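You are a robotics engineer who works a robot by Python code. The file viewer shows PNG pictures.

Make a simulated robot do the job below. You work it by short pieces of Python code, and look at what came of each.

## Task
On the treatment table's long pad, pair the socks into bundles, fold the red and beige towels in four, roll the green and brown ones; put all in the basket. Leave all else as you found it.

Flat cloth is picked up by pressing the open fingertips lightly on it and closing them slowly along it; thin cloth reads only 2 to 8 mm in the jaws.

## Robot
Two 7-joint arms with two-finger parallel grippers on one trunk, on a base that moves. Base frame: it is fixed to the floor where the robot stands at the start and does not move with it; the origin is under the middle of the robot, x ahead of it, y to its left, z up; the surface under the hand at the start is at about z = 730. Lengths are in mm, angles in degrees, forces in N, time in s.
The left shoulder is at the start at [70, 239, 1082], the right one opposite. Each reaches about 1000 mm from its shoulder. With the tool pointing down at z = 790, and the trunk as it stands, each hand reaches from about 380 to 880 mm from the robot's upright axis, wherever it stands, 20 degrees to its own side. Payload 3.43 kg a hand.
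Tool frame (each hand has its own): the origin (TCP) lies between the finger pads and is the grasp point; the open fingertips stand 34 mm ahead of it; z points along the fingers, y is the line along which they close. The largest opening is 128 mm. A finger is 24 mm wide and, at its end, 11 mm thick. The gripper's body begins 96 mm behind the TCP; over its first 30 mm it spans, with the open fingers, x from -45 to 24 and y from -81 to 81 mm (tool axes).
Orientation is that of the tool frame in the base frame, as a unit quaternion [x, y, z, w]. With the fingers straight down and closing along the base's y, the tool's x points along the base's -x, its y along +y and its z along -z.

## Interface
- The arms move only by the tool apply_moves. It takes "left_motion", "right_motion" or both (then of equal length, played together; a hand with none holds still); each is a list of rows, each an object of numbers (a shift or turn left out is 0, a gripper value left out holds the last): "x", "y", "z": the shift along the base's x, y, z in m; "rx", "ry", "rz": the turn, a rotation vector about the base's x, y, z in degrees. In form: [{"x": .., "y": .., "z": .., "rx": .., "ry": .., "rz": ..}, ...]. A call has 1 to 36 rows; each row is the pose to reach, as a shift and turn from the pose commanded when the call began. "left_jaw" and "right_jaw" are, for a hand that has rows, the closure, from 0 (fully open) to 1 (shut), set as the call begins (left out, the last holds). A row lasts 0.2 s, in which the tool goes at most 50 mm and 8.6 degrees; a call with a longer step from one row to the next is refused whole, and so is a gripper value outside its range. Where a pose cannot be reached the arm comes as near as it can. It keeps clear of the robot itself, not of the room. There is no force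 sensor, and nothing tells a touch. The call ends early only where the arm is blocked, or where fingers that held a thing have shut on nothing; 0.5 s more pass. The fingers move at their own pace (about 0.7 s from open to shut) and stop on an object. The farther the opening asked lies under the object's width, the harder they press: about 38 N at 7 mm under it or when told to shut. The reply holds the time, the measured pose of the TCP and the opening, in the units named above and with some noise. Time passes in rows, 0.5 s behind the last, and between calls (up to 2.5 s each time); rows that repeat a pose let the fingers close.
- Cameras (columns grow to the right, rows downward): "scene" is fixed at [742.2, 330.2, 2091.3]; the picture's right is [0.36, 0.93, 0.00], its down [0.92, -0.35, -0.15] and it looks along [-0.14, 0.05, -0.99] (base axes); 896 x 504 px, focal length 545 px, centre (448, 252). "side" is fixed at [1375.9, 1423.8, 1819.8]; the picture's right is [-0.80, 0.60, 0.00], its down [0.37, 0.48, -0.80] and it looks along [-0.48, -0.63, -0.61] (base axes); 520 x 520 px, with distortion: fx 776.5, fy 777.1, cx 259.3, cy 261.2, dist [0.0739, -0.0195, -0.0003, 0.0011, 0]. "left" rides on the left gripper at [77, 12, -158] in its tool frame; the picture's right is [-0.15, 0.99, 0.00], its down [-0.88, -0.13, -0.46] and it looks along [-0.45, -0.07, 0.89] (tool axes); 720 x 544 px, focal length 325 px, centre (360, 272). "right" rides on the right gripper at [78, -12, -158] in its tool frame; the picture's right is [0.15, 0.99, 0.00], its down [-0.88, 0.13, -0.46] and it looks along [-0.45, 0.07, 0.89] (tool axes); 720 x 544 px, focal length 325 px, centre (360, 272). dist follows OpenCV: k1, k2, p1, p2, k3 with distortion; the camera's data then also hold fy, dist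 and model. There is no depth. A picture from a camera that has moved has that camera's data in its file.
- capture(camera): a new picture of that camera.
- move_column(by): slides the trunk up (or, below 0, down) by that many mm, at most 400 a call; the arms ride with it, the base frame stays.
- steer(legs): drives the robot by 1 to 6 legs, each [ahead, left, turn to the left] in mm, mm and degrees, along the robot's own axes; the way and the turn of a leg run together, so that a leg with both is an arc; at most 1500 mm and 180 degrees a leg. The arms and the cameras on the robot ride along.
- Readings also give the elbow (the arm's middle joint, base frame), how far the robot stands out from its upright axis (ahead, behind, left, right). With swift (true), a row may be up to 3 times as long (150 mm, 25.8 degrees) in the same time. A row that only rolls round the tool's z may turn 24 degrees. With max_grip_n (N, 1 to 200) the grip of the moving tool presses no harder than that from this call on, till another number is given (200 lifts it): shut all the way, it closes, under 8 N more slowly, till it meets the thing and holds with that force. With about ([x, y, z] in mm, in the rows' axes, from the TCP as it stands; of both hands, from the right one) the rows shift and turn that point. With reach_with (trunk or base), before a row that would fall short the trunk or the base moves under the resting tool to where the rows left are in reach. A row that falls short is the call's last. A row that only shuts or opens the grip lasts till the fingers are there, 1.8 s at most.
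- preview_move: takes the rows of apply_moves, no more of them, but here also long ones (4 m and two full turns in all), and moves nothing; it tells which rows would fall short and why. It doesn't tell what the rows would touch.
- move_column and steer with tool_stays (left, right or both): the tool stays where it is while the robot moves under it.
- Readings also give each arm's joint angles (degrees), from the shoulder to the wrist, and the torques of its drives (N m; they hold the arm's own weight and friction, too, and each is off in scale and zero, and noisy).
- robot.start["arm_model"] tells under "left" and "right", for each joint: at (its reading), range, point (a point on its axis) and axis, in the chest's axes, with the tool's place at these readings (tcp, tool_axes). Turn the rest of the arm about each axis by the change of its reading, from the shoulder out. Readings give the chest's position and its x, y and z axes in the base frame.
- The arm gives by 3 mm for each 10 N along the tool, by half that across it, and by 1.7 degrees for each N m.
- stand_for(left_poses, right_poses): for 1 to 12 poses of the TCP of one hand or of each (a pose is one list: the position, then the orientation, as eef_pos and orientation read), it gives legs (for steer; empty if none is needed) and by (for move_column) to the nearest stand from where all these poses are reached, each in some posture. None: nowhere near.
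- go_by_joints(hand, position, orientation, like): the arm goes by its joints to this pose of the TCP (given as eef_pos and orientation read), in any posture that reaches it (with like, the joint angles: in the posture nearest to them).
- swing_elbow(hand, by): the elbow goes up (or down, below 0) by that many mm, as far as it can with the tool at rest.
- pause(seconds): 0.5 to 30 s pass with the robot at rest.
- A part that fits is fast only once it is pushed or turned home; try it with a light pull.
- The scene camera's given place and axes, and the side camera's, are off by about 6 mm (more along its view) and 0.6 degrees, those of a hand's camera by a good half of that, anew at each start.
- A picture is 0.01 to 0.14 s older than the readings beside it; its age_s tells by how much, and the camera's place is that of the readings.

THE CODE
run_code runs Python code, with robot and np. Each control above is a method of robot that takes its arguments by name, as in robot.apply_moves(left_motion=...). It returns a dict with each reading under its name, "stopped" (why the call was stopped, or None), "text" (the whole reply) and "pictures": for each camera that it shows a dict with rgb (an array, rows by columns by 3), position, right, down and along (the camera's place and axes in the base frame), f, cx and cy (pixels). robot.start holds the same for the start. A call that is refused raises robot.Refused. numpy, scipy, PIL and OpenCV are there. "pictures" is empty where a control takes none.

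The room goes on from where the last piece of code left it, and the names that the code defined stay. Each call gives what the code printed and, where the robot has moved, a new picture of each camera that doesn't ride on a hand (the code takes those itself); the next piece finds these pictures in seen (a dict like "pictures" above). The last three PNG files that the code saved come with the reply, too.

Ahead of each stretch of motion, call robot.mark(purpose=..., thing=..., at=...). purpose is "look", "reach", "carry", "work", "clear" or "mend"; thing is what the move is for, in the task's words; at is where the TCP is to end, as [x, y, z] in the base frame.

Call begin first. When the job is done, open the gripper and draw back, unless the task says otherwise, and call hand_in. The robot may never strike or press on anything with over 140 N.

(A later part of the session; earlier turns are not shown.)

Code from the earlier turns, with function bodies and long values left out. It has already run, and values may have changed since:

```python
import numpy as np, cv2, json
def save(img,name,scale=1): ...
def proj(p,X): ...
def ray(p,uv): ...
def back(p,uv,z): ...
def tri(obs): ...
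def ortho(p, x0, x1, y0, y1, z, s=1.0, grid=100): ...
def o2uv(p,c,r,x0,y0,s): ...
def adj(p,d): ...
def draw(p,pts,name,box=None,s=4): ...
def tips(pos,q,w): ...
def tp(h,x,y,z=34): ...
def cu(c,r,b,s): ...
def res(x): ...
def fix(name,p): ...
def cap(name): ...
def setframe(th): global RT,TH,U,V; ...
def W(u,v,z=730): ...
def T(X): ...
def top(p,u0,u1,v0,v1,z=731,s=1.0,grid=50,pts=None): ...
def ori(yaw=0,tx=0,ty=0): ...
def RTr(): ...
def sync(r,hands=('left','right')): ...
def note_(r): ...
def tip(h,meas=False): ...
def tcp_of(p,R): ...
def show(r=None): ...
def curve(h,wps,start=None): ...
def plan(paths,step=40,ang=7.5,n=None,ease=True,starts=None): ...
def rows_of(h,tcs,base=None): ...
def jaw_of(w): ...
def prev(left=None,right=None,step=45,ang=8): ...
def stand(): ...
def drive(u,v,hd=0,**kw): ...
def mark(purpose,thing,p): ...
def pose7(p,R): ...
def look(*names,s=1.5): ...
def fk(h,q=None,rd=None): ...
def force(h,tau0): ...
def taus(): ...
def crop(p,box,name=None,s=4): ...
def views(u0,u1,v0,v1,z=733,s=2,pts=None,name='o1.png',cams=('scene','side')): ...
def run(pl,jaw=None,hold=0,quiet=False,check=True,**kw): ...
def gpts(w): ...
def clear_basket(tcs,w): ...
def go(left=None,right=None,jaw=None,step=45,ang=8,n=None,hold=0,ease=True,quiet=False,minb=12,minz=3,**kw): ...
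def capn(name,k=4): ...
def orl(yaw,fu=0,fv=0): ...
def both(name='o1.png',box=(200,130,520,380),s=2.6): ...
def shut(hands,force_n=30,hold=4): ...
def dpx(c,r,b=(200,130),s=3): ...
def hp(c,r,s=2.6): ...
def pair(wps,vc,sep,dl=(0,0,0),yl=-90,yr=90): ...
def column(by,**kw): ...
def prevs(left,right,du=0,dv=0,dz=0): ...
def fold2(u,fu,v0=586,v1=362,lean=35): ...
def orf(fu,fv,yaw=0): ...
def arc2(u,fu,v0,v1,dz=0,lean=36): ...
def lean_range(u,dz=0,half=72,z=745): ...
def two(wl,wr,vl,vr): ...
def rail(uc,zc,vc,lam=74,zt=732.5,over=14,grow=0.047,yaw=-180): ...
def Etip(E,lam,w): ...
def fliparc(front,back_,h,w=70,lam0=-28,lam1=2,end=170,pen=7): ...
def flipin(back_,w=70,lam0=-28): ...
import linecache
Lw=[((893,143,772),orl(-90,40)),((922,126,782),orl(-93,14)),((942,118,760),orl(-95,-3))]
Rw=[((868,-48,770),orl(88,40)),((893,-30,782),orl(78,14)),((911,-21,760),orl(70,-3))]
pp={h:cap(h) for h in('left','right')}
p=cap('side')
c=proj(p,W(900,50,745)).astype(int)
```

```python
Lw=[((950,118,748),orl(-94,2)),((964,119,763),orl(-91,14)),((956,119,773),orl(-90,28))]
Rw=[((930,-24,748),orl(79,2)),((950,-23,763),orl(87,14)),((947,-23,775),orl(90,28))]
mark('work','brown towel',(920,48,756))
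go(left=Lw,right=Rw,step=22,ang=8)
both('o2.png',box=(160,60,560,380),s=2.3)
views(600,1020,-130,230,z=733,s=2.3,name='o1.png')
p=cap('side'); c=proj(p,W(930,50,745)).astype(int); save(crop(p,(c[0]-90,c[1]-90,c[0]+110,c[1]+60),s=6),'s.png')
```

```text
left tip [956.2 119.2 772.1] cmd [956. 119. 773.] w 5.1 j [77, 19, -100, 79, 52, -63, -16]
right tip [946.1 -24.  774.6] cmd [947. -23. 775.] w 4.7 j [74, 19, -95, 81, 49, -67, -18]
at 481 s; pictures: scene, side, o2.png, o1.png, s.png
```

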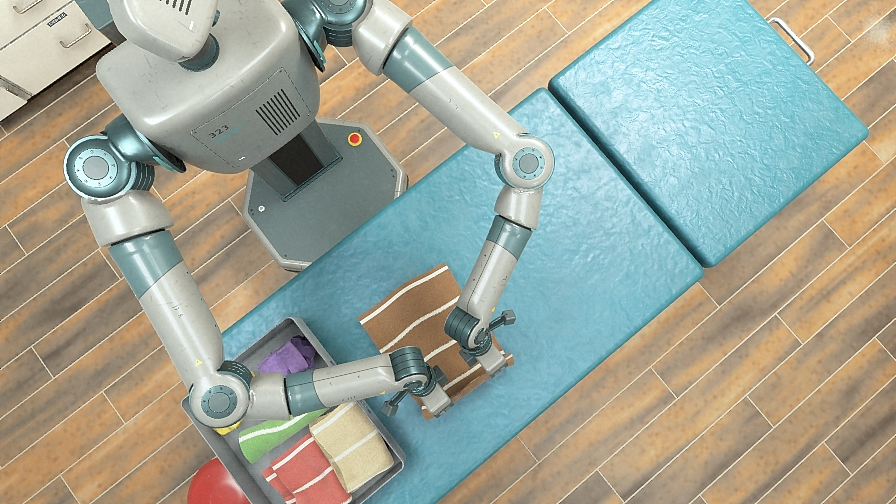

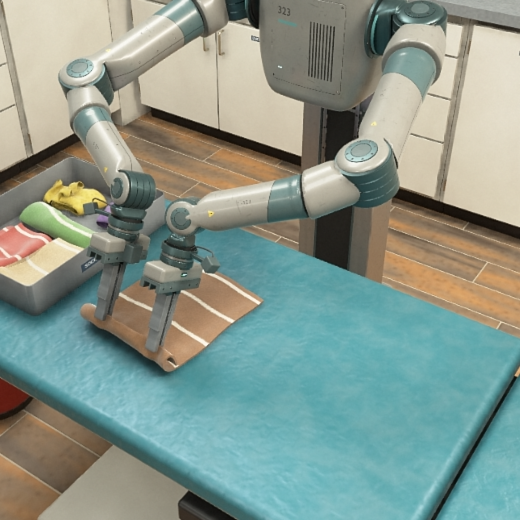

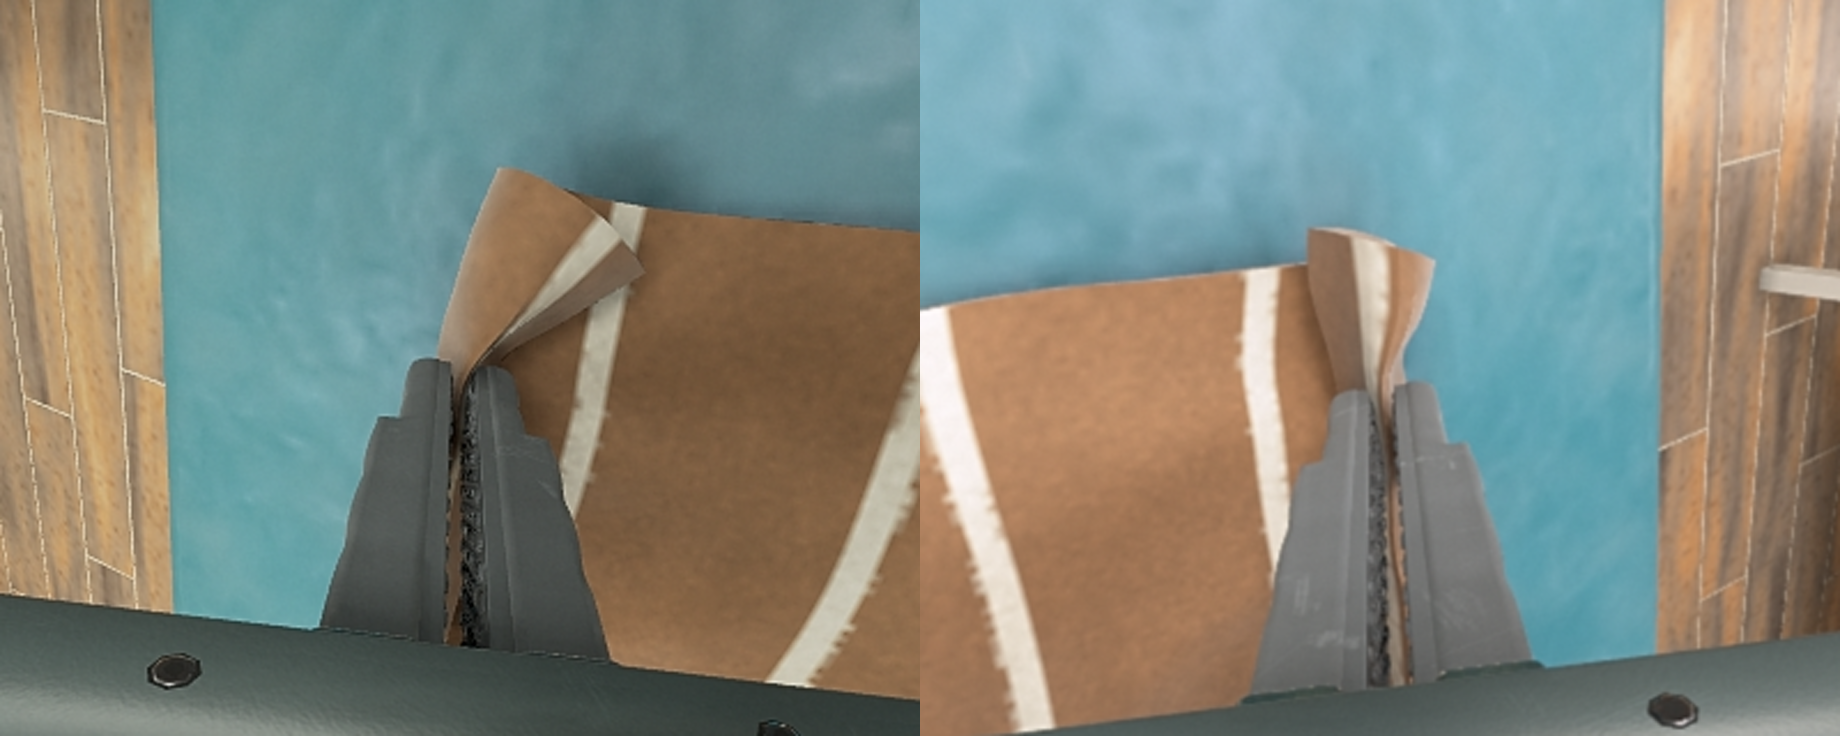

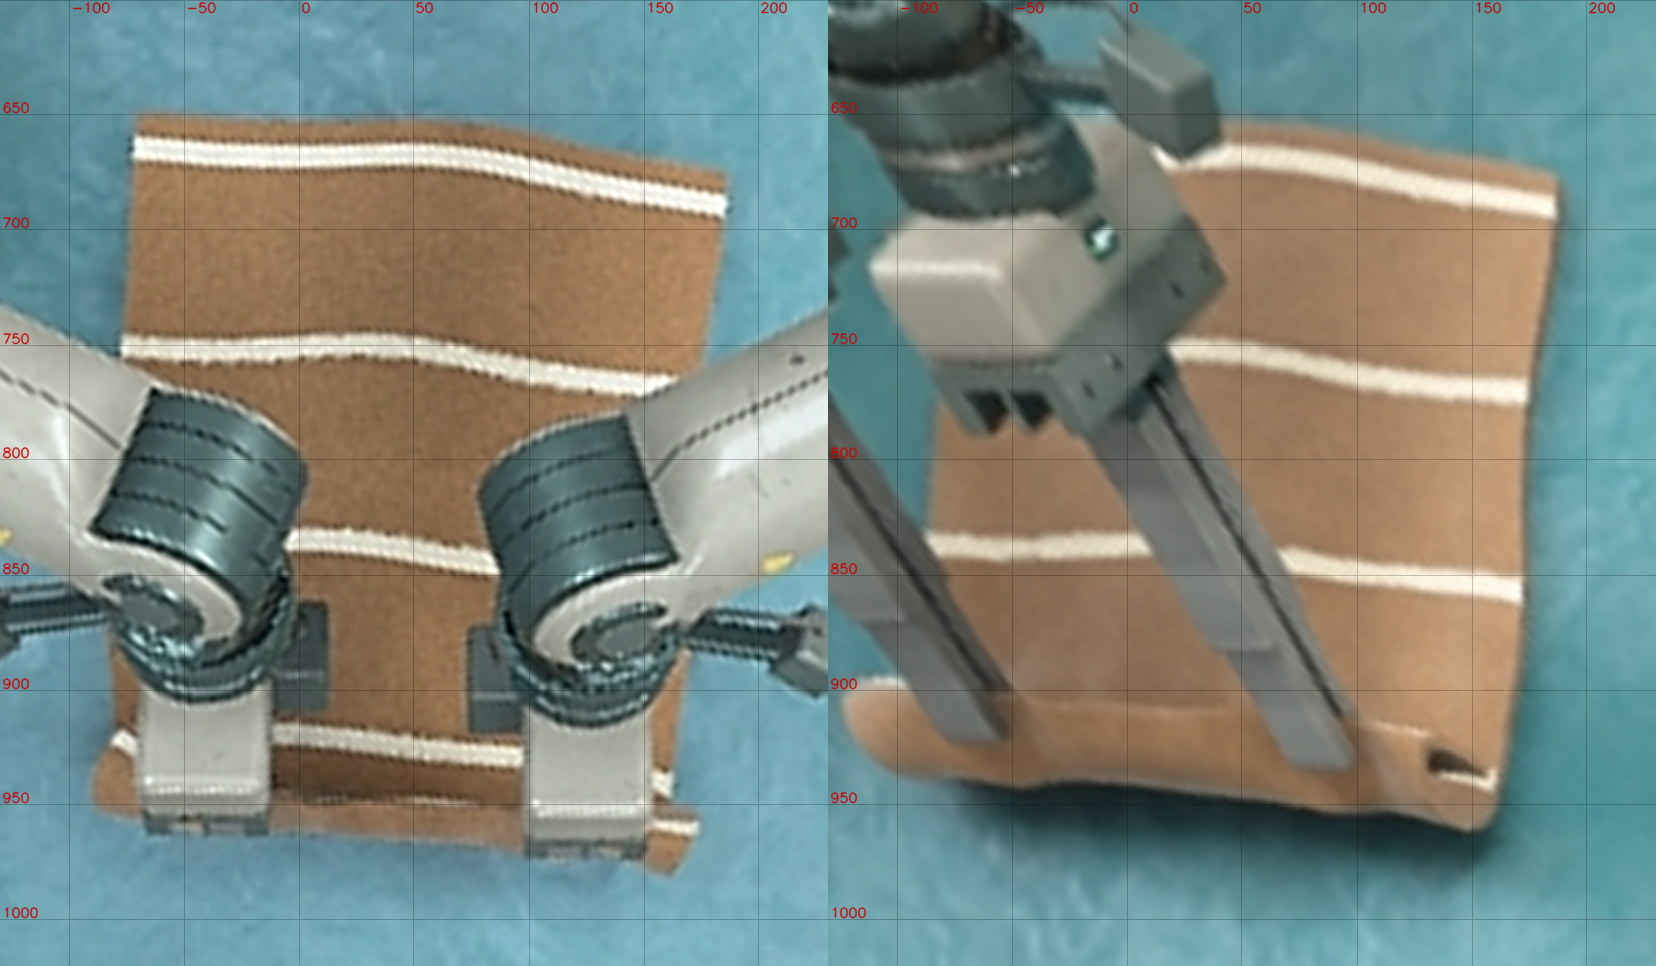

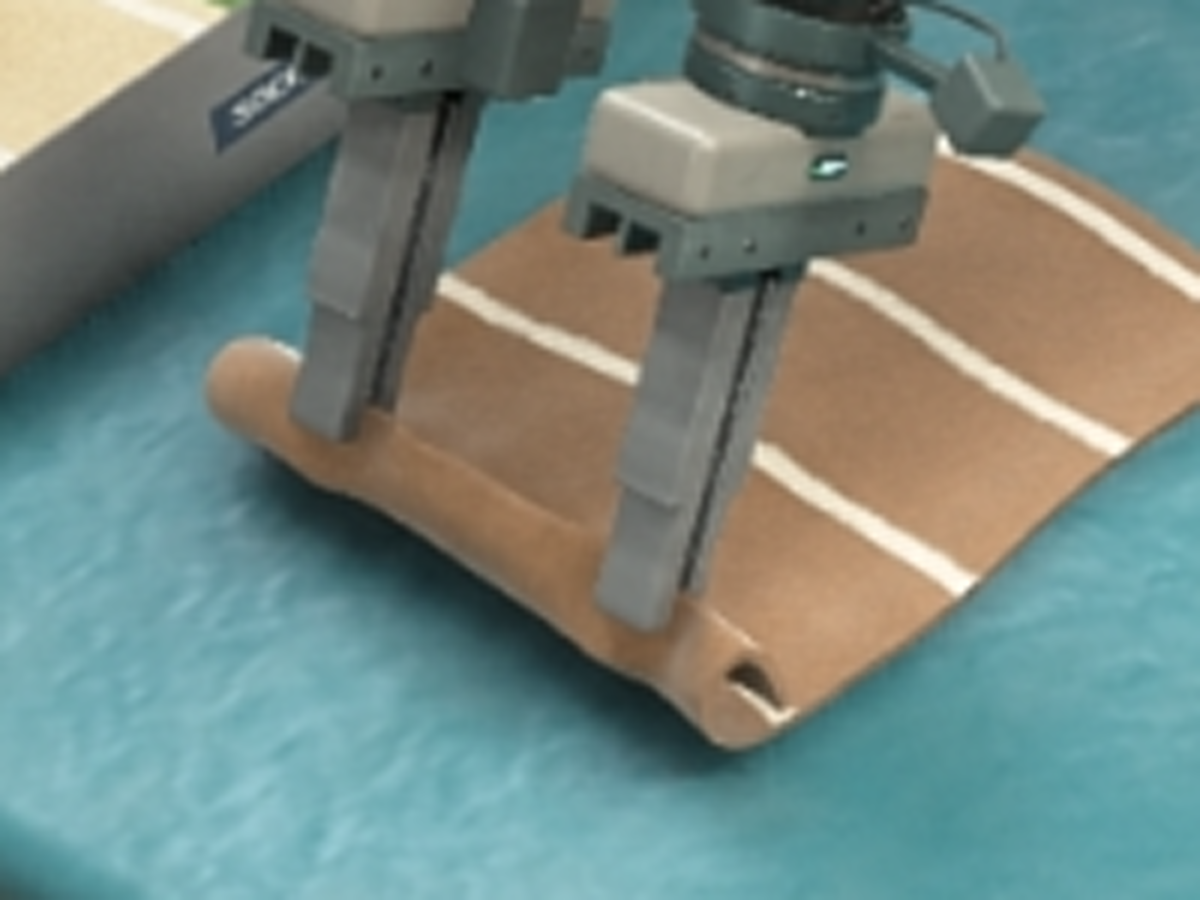

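```python
out=''
for i in range(83,93):
    L=linecache.getlines('code%d'%i)
    if L and any(('go(' in l or 'shut(' in l) for l in L):
        out+='#### %d\n'%i+''.join(l for l in L if any(k in l for k in('go(','shut(','mark(','wl=','wr=','right=','left=','w=[')))[:520]+'\n'
print(out[:5500])
save(np.hstack([crop(cap('right'),(330,120,460,260),s=7),crop(cap('left'),(290,140,420,280),s=7)]),'o2.png')
```

```text
#### 84
mark('mend','green towel',(840,235,772))
go(**two([(836,768,60)],[(843,775,60)],308,160),n=2)

#### 86
mark('work','green towel',(826,235,751))
go(**two([(832,765,60),(822,761,60),(819,756,60),(824,751,58)],[(838,769,60),(821,765,60),(817,758,60),(826,751,58)],308,160),step=12)

#### 87
mark('clear','green towel',(796,235,775))
go(**two([(824,751,58)],[(826,751,58)],308,160),n=1,hold=1,jaw={'left':15,'right':15},quiet=True)
go(**two([(810,751,58),(795,757,55),(792,780,45)],[(812,751,58),(795,757,55),(792,780,45)],308,160),step=20)

#### 88
mark('work','green towel',(804,235,736))
go(**two([(776,762,18),(772,742,2),(779,735.8,0),(806,735.8,0)],[(774,762,18),(768,742,2),(775,735.8,0),(804,735.8,0)],306,162),step=18)

#### 89
mark('work','green towel',(805,235,734))
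go(**two([(806,733.2,7)],[(804,733.2,7)],306,162),n=2)
go(**two([(806,733.6,7)],[(804,733.6,7)],306,162),n=1,hold=1,jaw={'left':42,'right':42})

#### 90
mark('reach','green towel',(871,235,735))
go(**two([(806,752,6),(830,772,2),(866,766,-4),(871,750,-5),(871,734,-5)],[(804,752,6),(830,772,2),(866,766,-4),(871,750,-5),(871,734,-5)],304,160),jaw={'left':36,'right':36},step=30)
mark('work','green towel',(871,235,735))
shut(['left','right'])

#### 91
mark('work','green towel',(826,235,753))
w=[(867,748,8),(854,758,28),(839,758,46),(826,753,58)]
go(**two(w,w,304,160),step=30,ang=8)

#### 92
mark('work','green towel',(810,235,753))
go(**two([(806,753,60)],[(814,753,60)],304,160),n=2,quiet=True)
mark('clear','green towel',(785,235,780))
go(**two([(806,753,60)],[(814,753,60)],304,160),n=1,hold=1,jaw={'left':17,'right':17},quiet=True)
go(**two([(793,753,60),(780,759,56),(780,782,42)],[(801,753,60),(787,759,56),(786,782,42)],304,160),step=20)
at 481 s; pictures: o2.png
```

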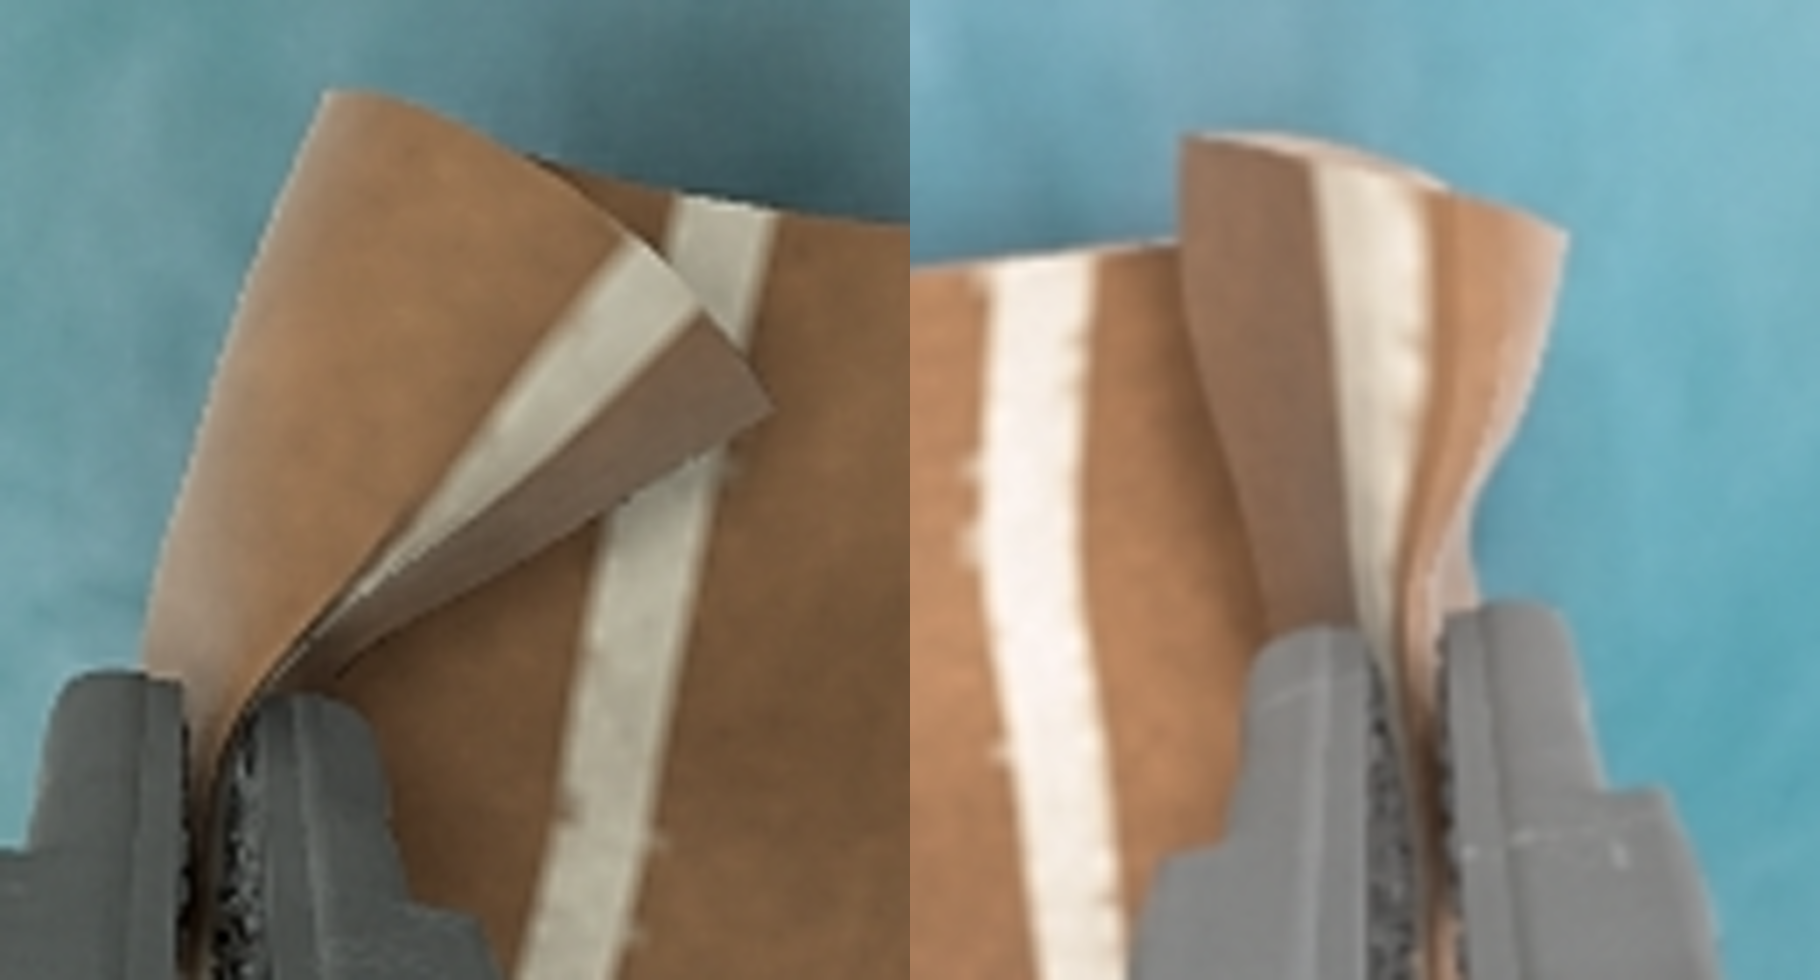

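```python
wl=[(938,768,42),(918,756,52),(900,752,56)]
wr=[(927,769,42),(906,756,52),(888,752,56)]
go(**two(wl,wr,120,-23),step=22,ang=8)
both('o2.png',box=(200,80,540,360),s=2.7)
views(820,1020,-130,230,z=738,s=2.6,name='o1.png')
p=cap('side'); c=proj(p,W(920,50,745)).astype(int); save(crop(p,(c[0]-90,c[1]-70,c[0]+90,c[1]+60),s=7),'s.png')
```

```text
left tip [899.8 120.4 751.4] cmd [900. 120. 752.] w 4.7 j [66, 23, -107, 99, 3, -74, 15]
right tip [887.1 -24.2 752. ] cmd [888. -23. 752.] w 4.7 j [62, 24, -102, 100, 1, -76, 11]
at 483 s; pictures: scene, side, o2.png, o1.png, s.png
```

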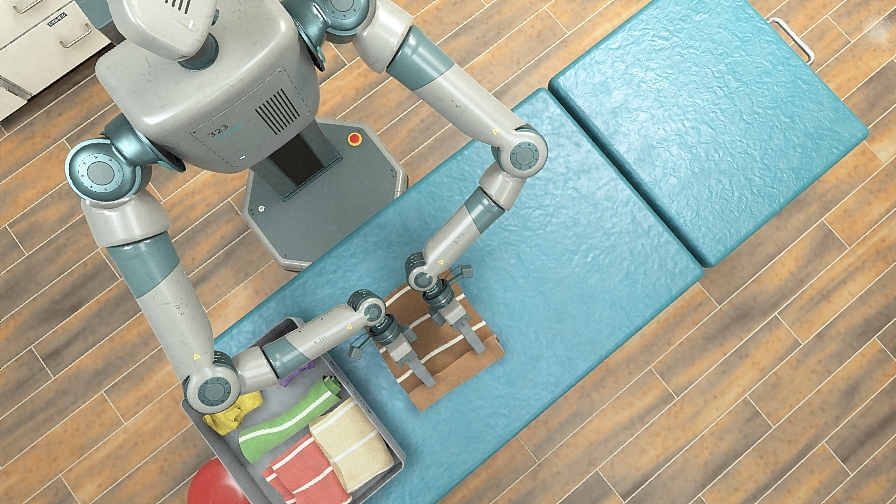

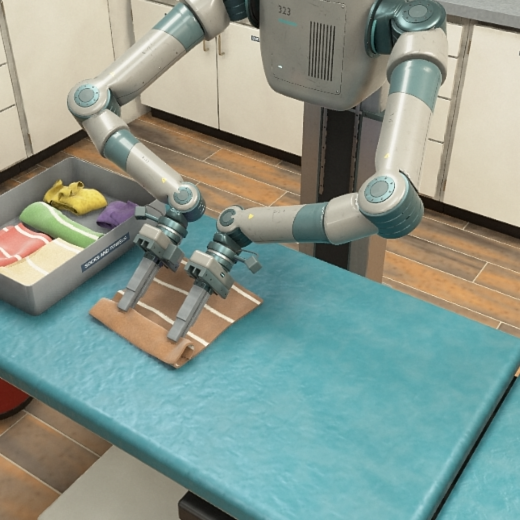

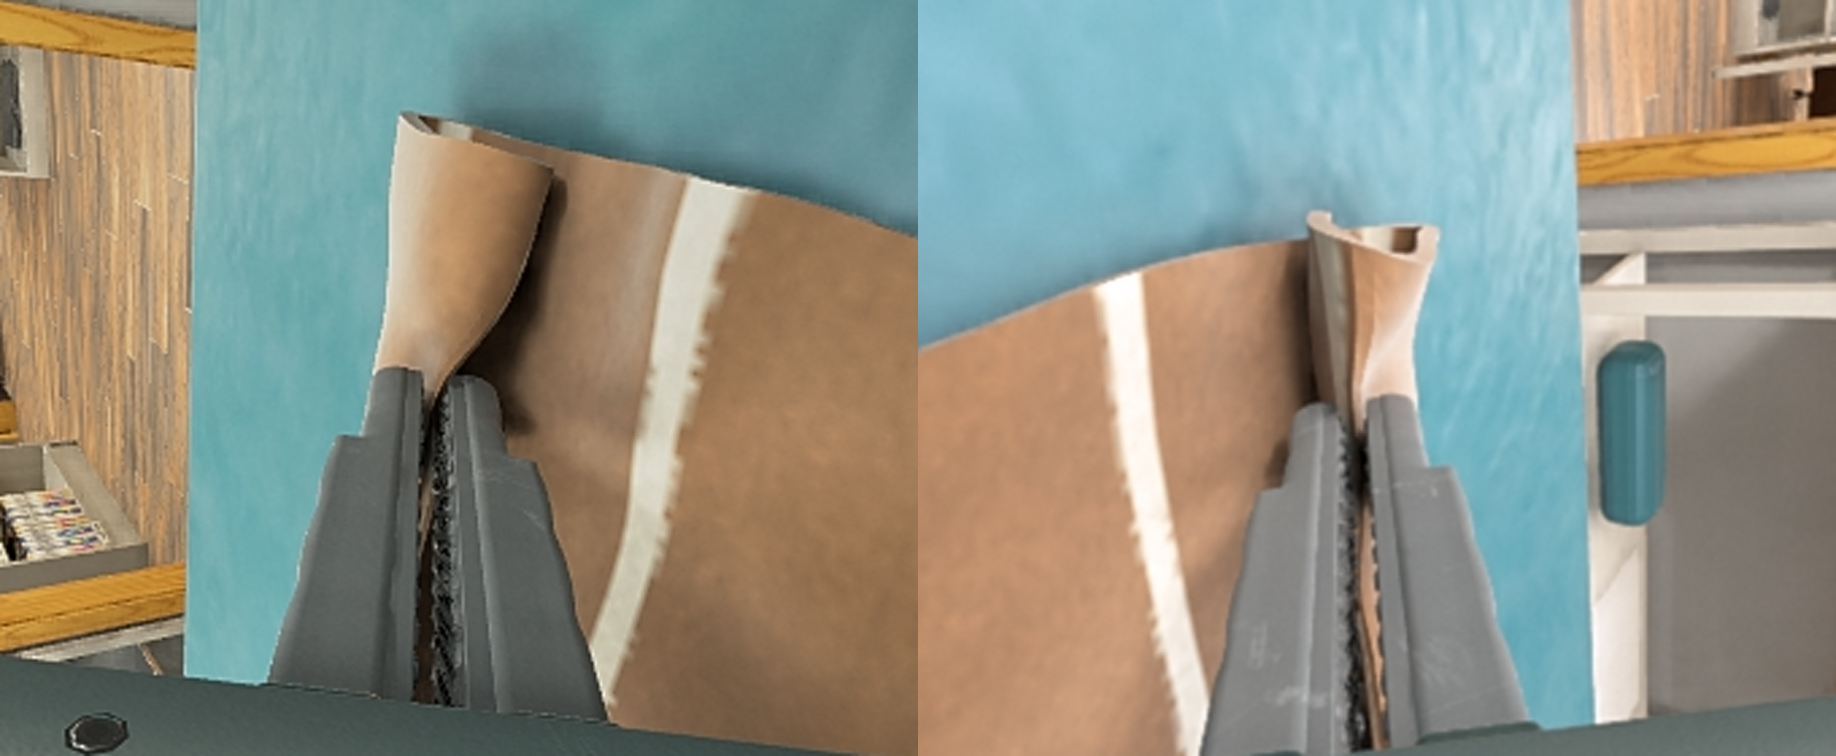

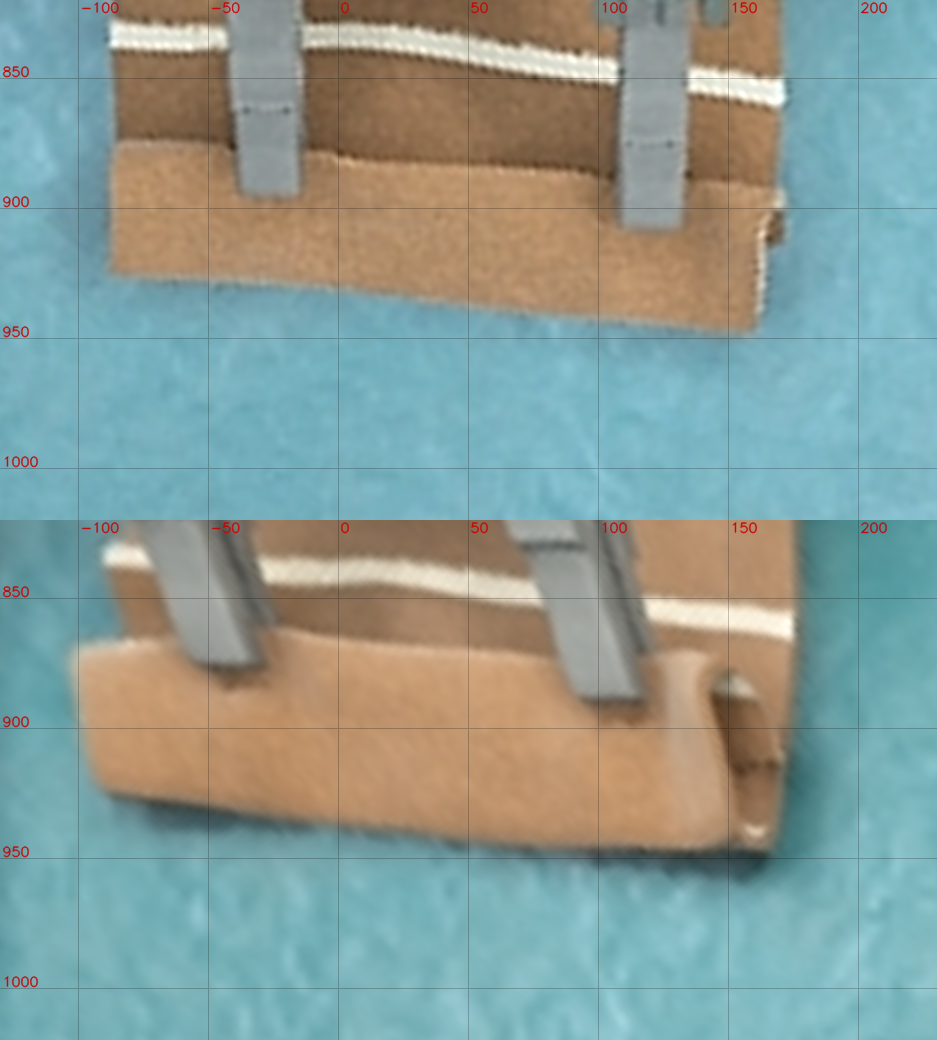

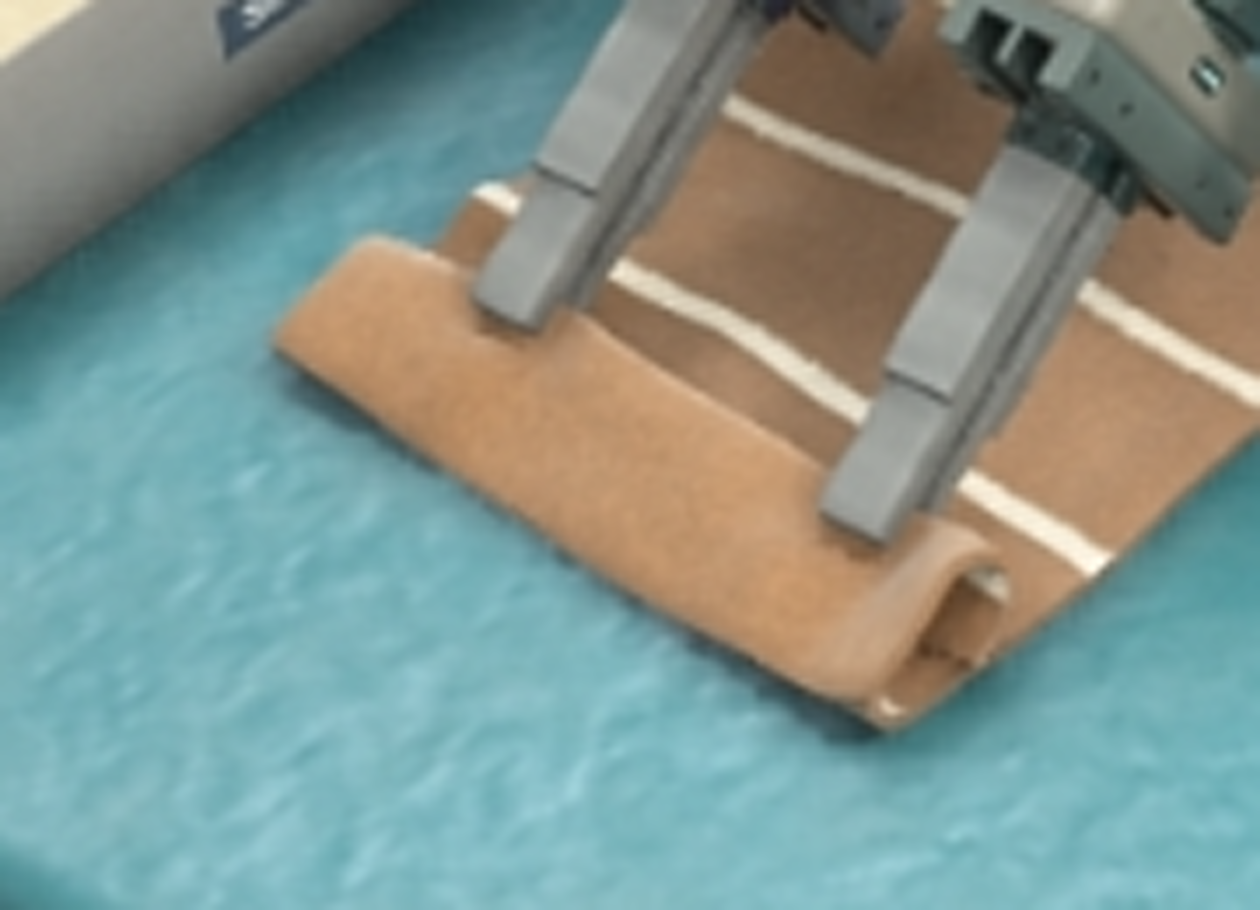

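```python
mark('clear','brown towel',(864,48,757))
go(**two([(896,753,56)],[(885,753.5,56)],120,-23),n=1,hold=1,jaw={'left':15,'right':15},quiet=True)
go(**two([(882,753.5,56),(868,757,52)],[(871,754,56),(857,757,52)],120,-23),step=12)
both('o2.png',box=(200,80,540,360),s=2.7)
views(820,1020,-130,230,z=740,s=2.6,name='o1.png')
p=cap('side'); c=proj(p,W(920,50,745)).astype(int); save(crop(p,(c[0]-90,c[1]-70,c[0]+90,c[1]+60),s=7),'s.png')
```

```text
left tip [867.6 120.4 756.8] cmd [868. 120. 757.] w 14.8 j [66, 25, -106, 105, 7, -78, 13]
right tip [856.6 -24.  756. ] cmd [857. -23. 757.] w 14.4 j [62, 25, -101, 106, 5, -80, 9]
at 486 s; pictures: scene, side, o2.png, o1.png, s.png
```

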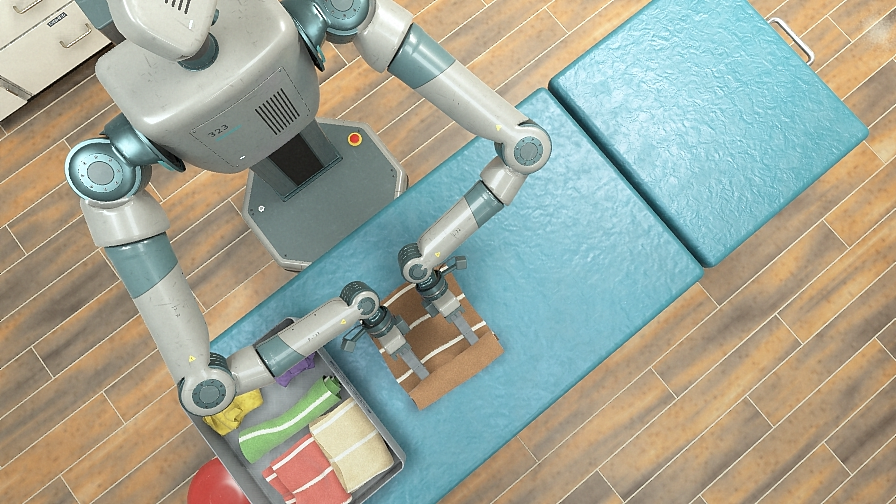

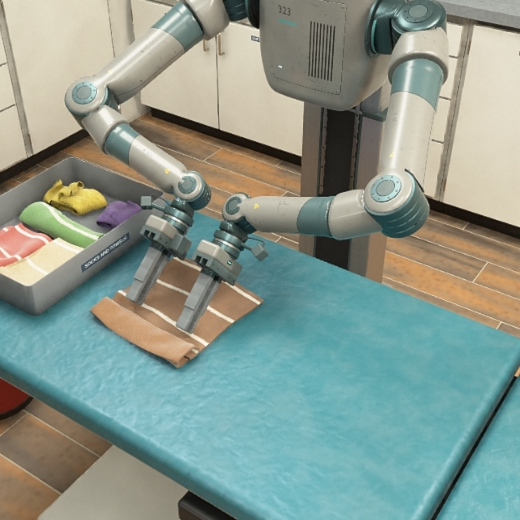

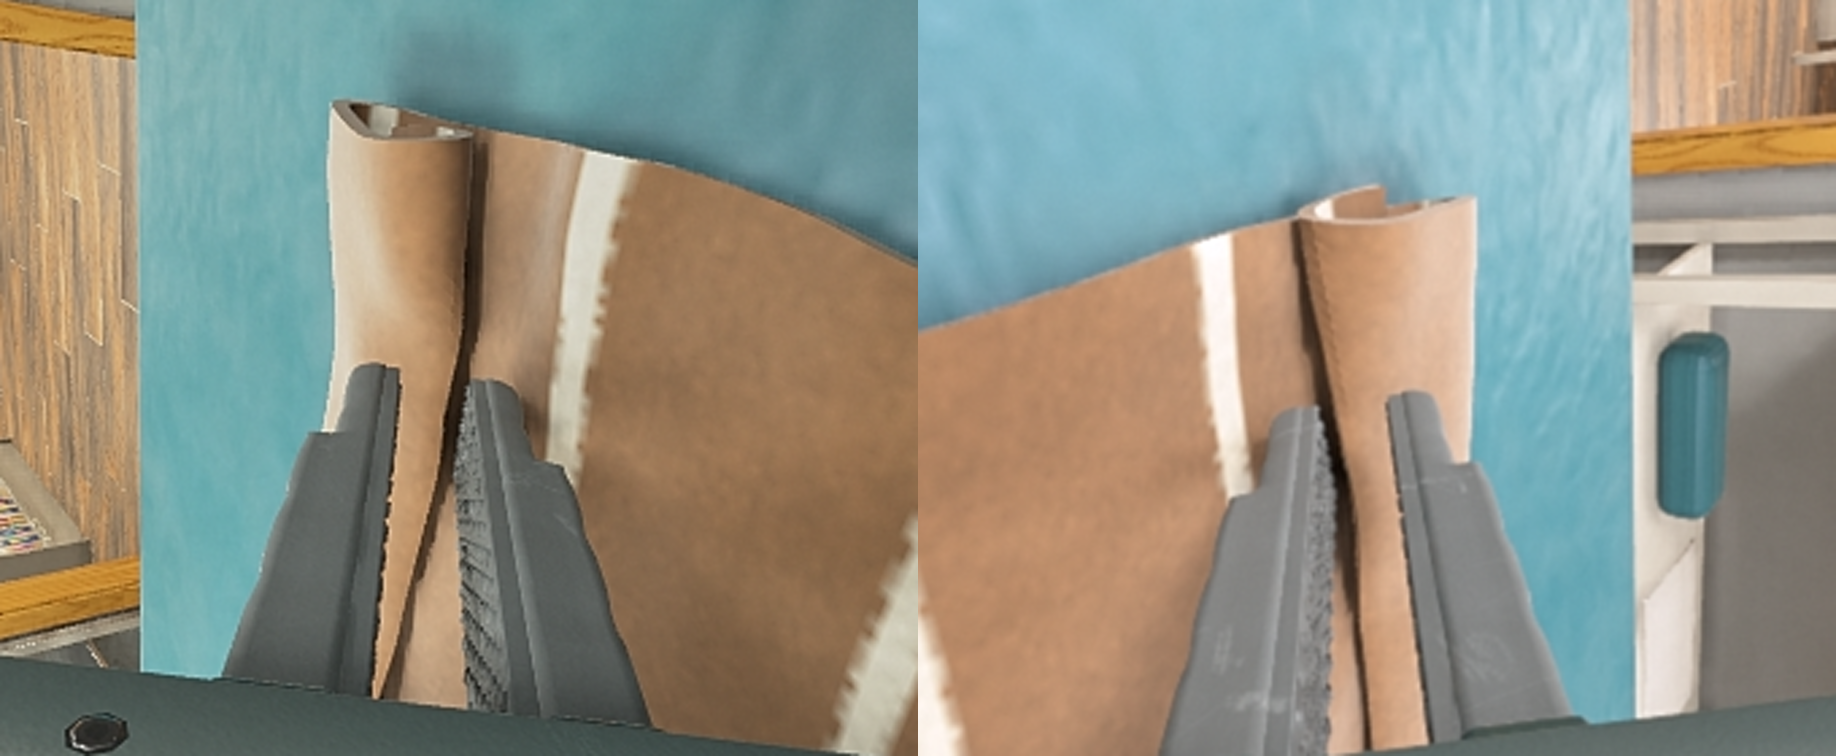

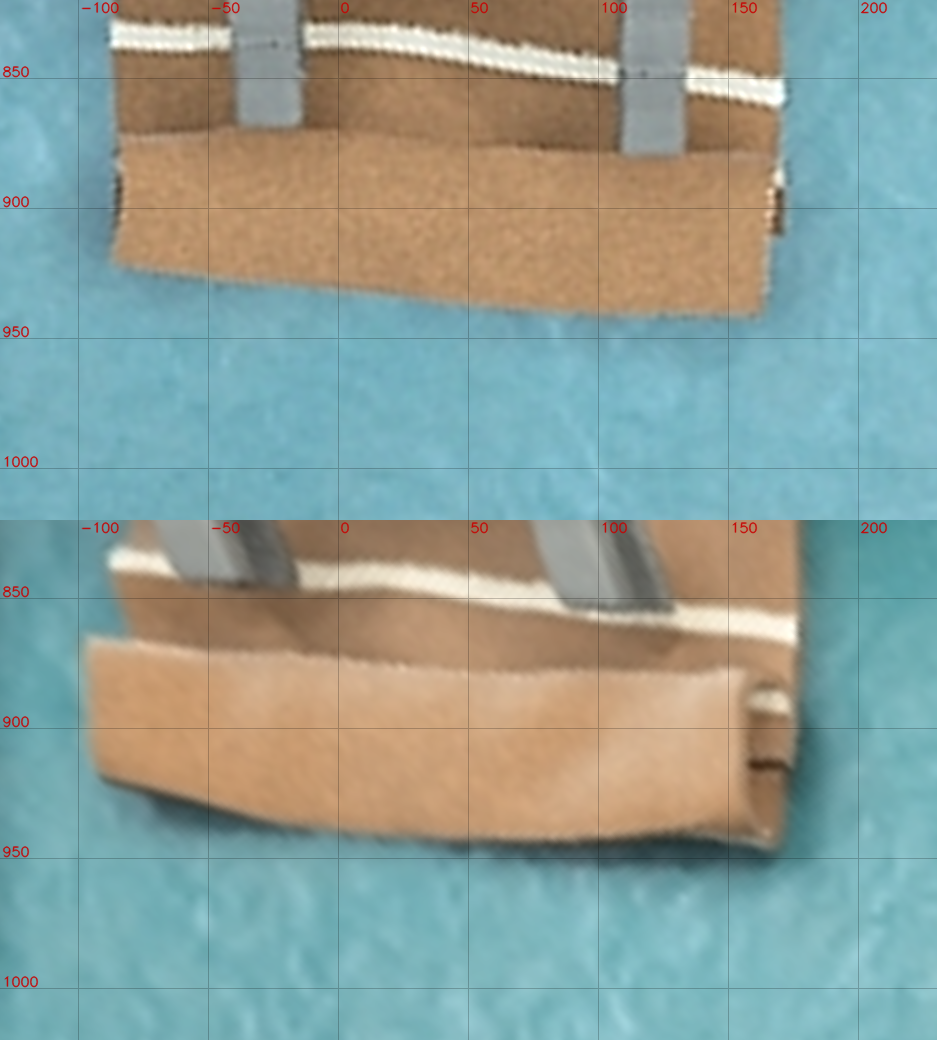

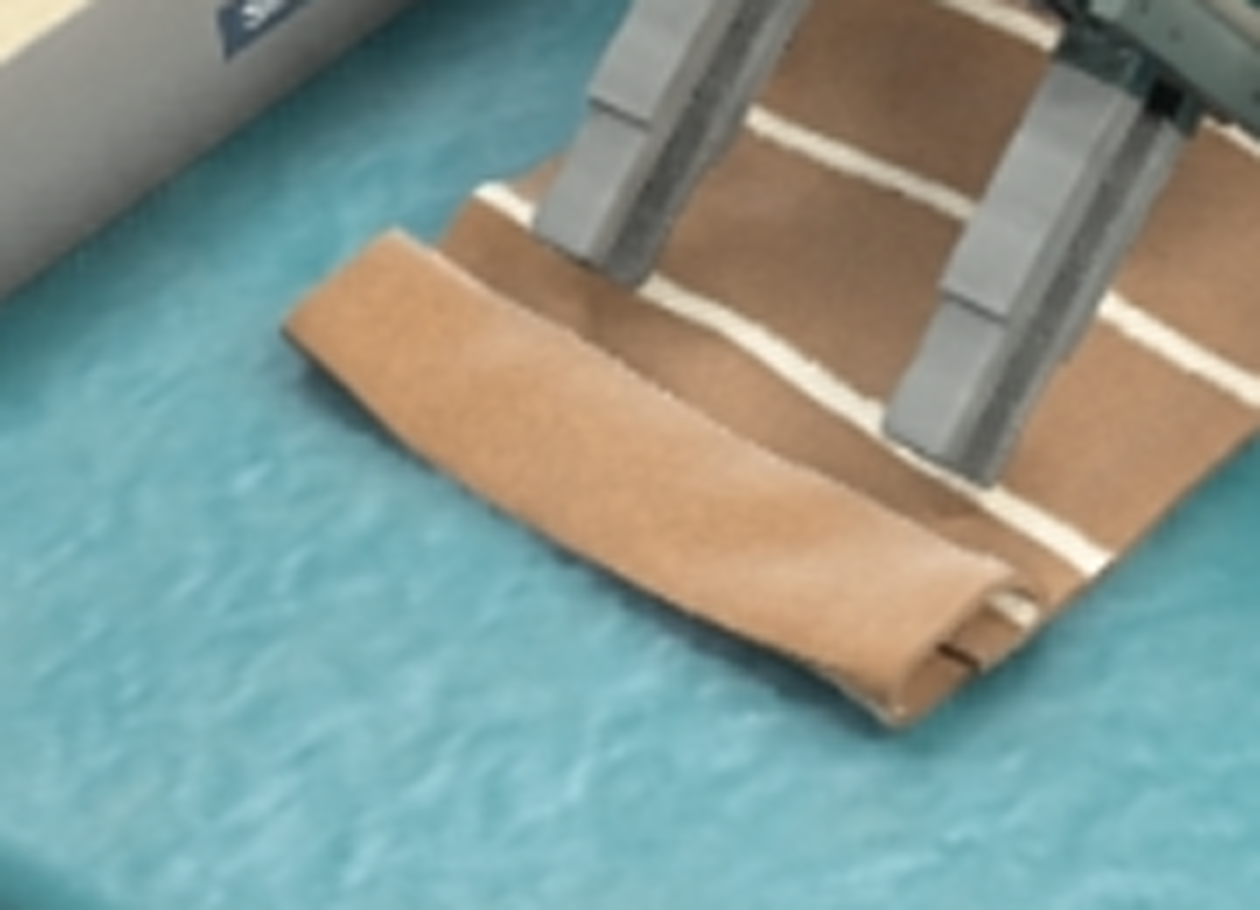

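```python
mark('work','brown towel',(851,48,733))
go(**two([(858,754,32),(855,745,11),(855,732.3,5)],[(849,754,32),(847,745,11),(847,732.3,5)],118,-23),step=25,quiet=True)
go(**two([(855,732.8,5)],[(847,732.6,5)],118,-23),n=1,hold=1,jaw={'left':46,'right':39})
both('o2.png',box=(180,60,560,380),s=2.4)
pp={h:cap(h) for h in('left','right')}
save(np.hstack([top(pp['right'],790,970,-110,70,742,5,25),top(pp['left'],800,980,30,210,742,5,25)]),'o1.png')
p=cap('side'); c=proj(p,W(910,50,745)).astype(int); save(crop(p,(c[0]-90,c[1]-70,c[0]+90,c[1]+60),s=7),'s.png')
```

```text
left tip [855.4 117.3 735.3] cmd [855.  118.  732.8] w 45.6 j [75, 18, -97, 77, 74, -73, -27]
right tip [847.5 -23.2 734.8] cmd [847.  -23.  732.6] w 39.4 j [72, 18, -93, 78, 70, -76, -28]
at 493 s; pictures: scene, side, o2.png, o1.png, s.png
```

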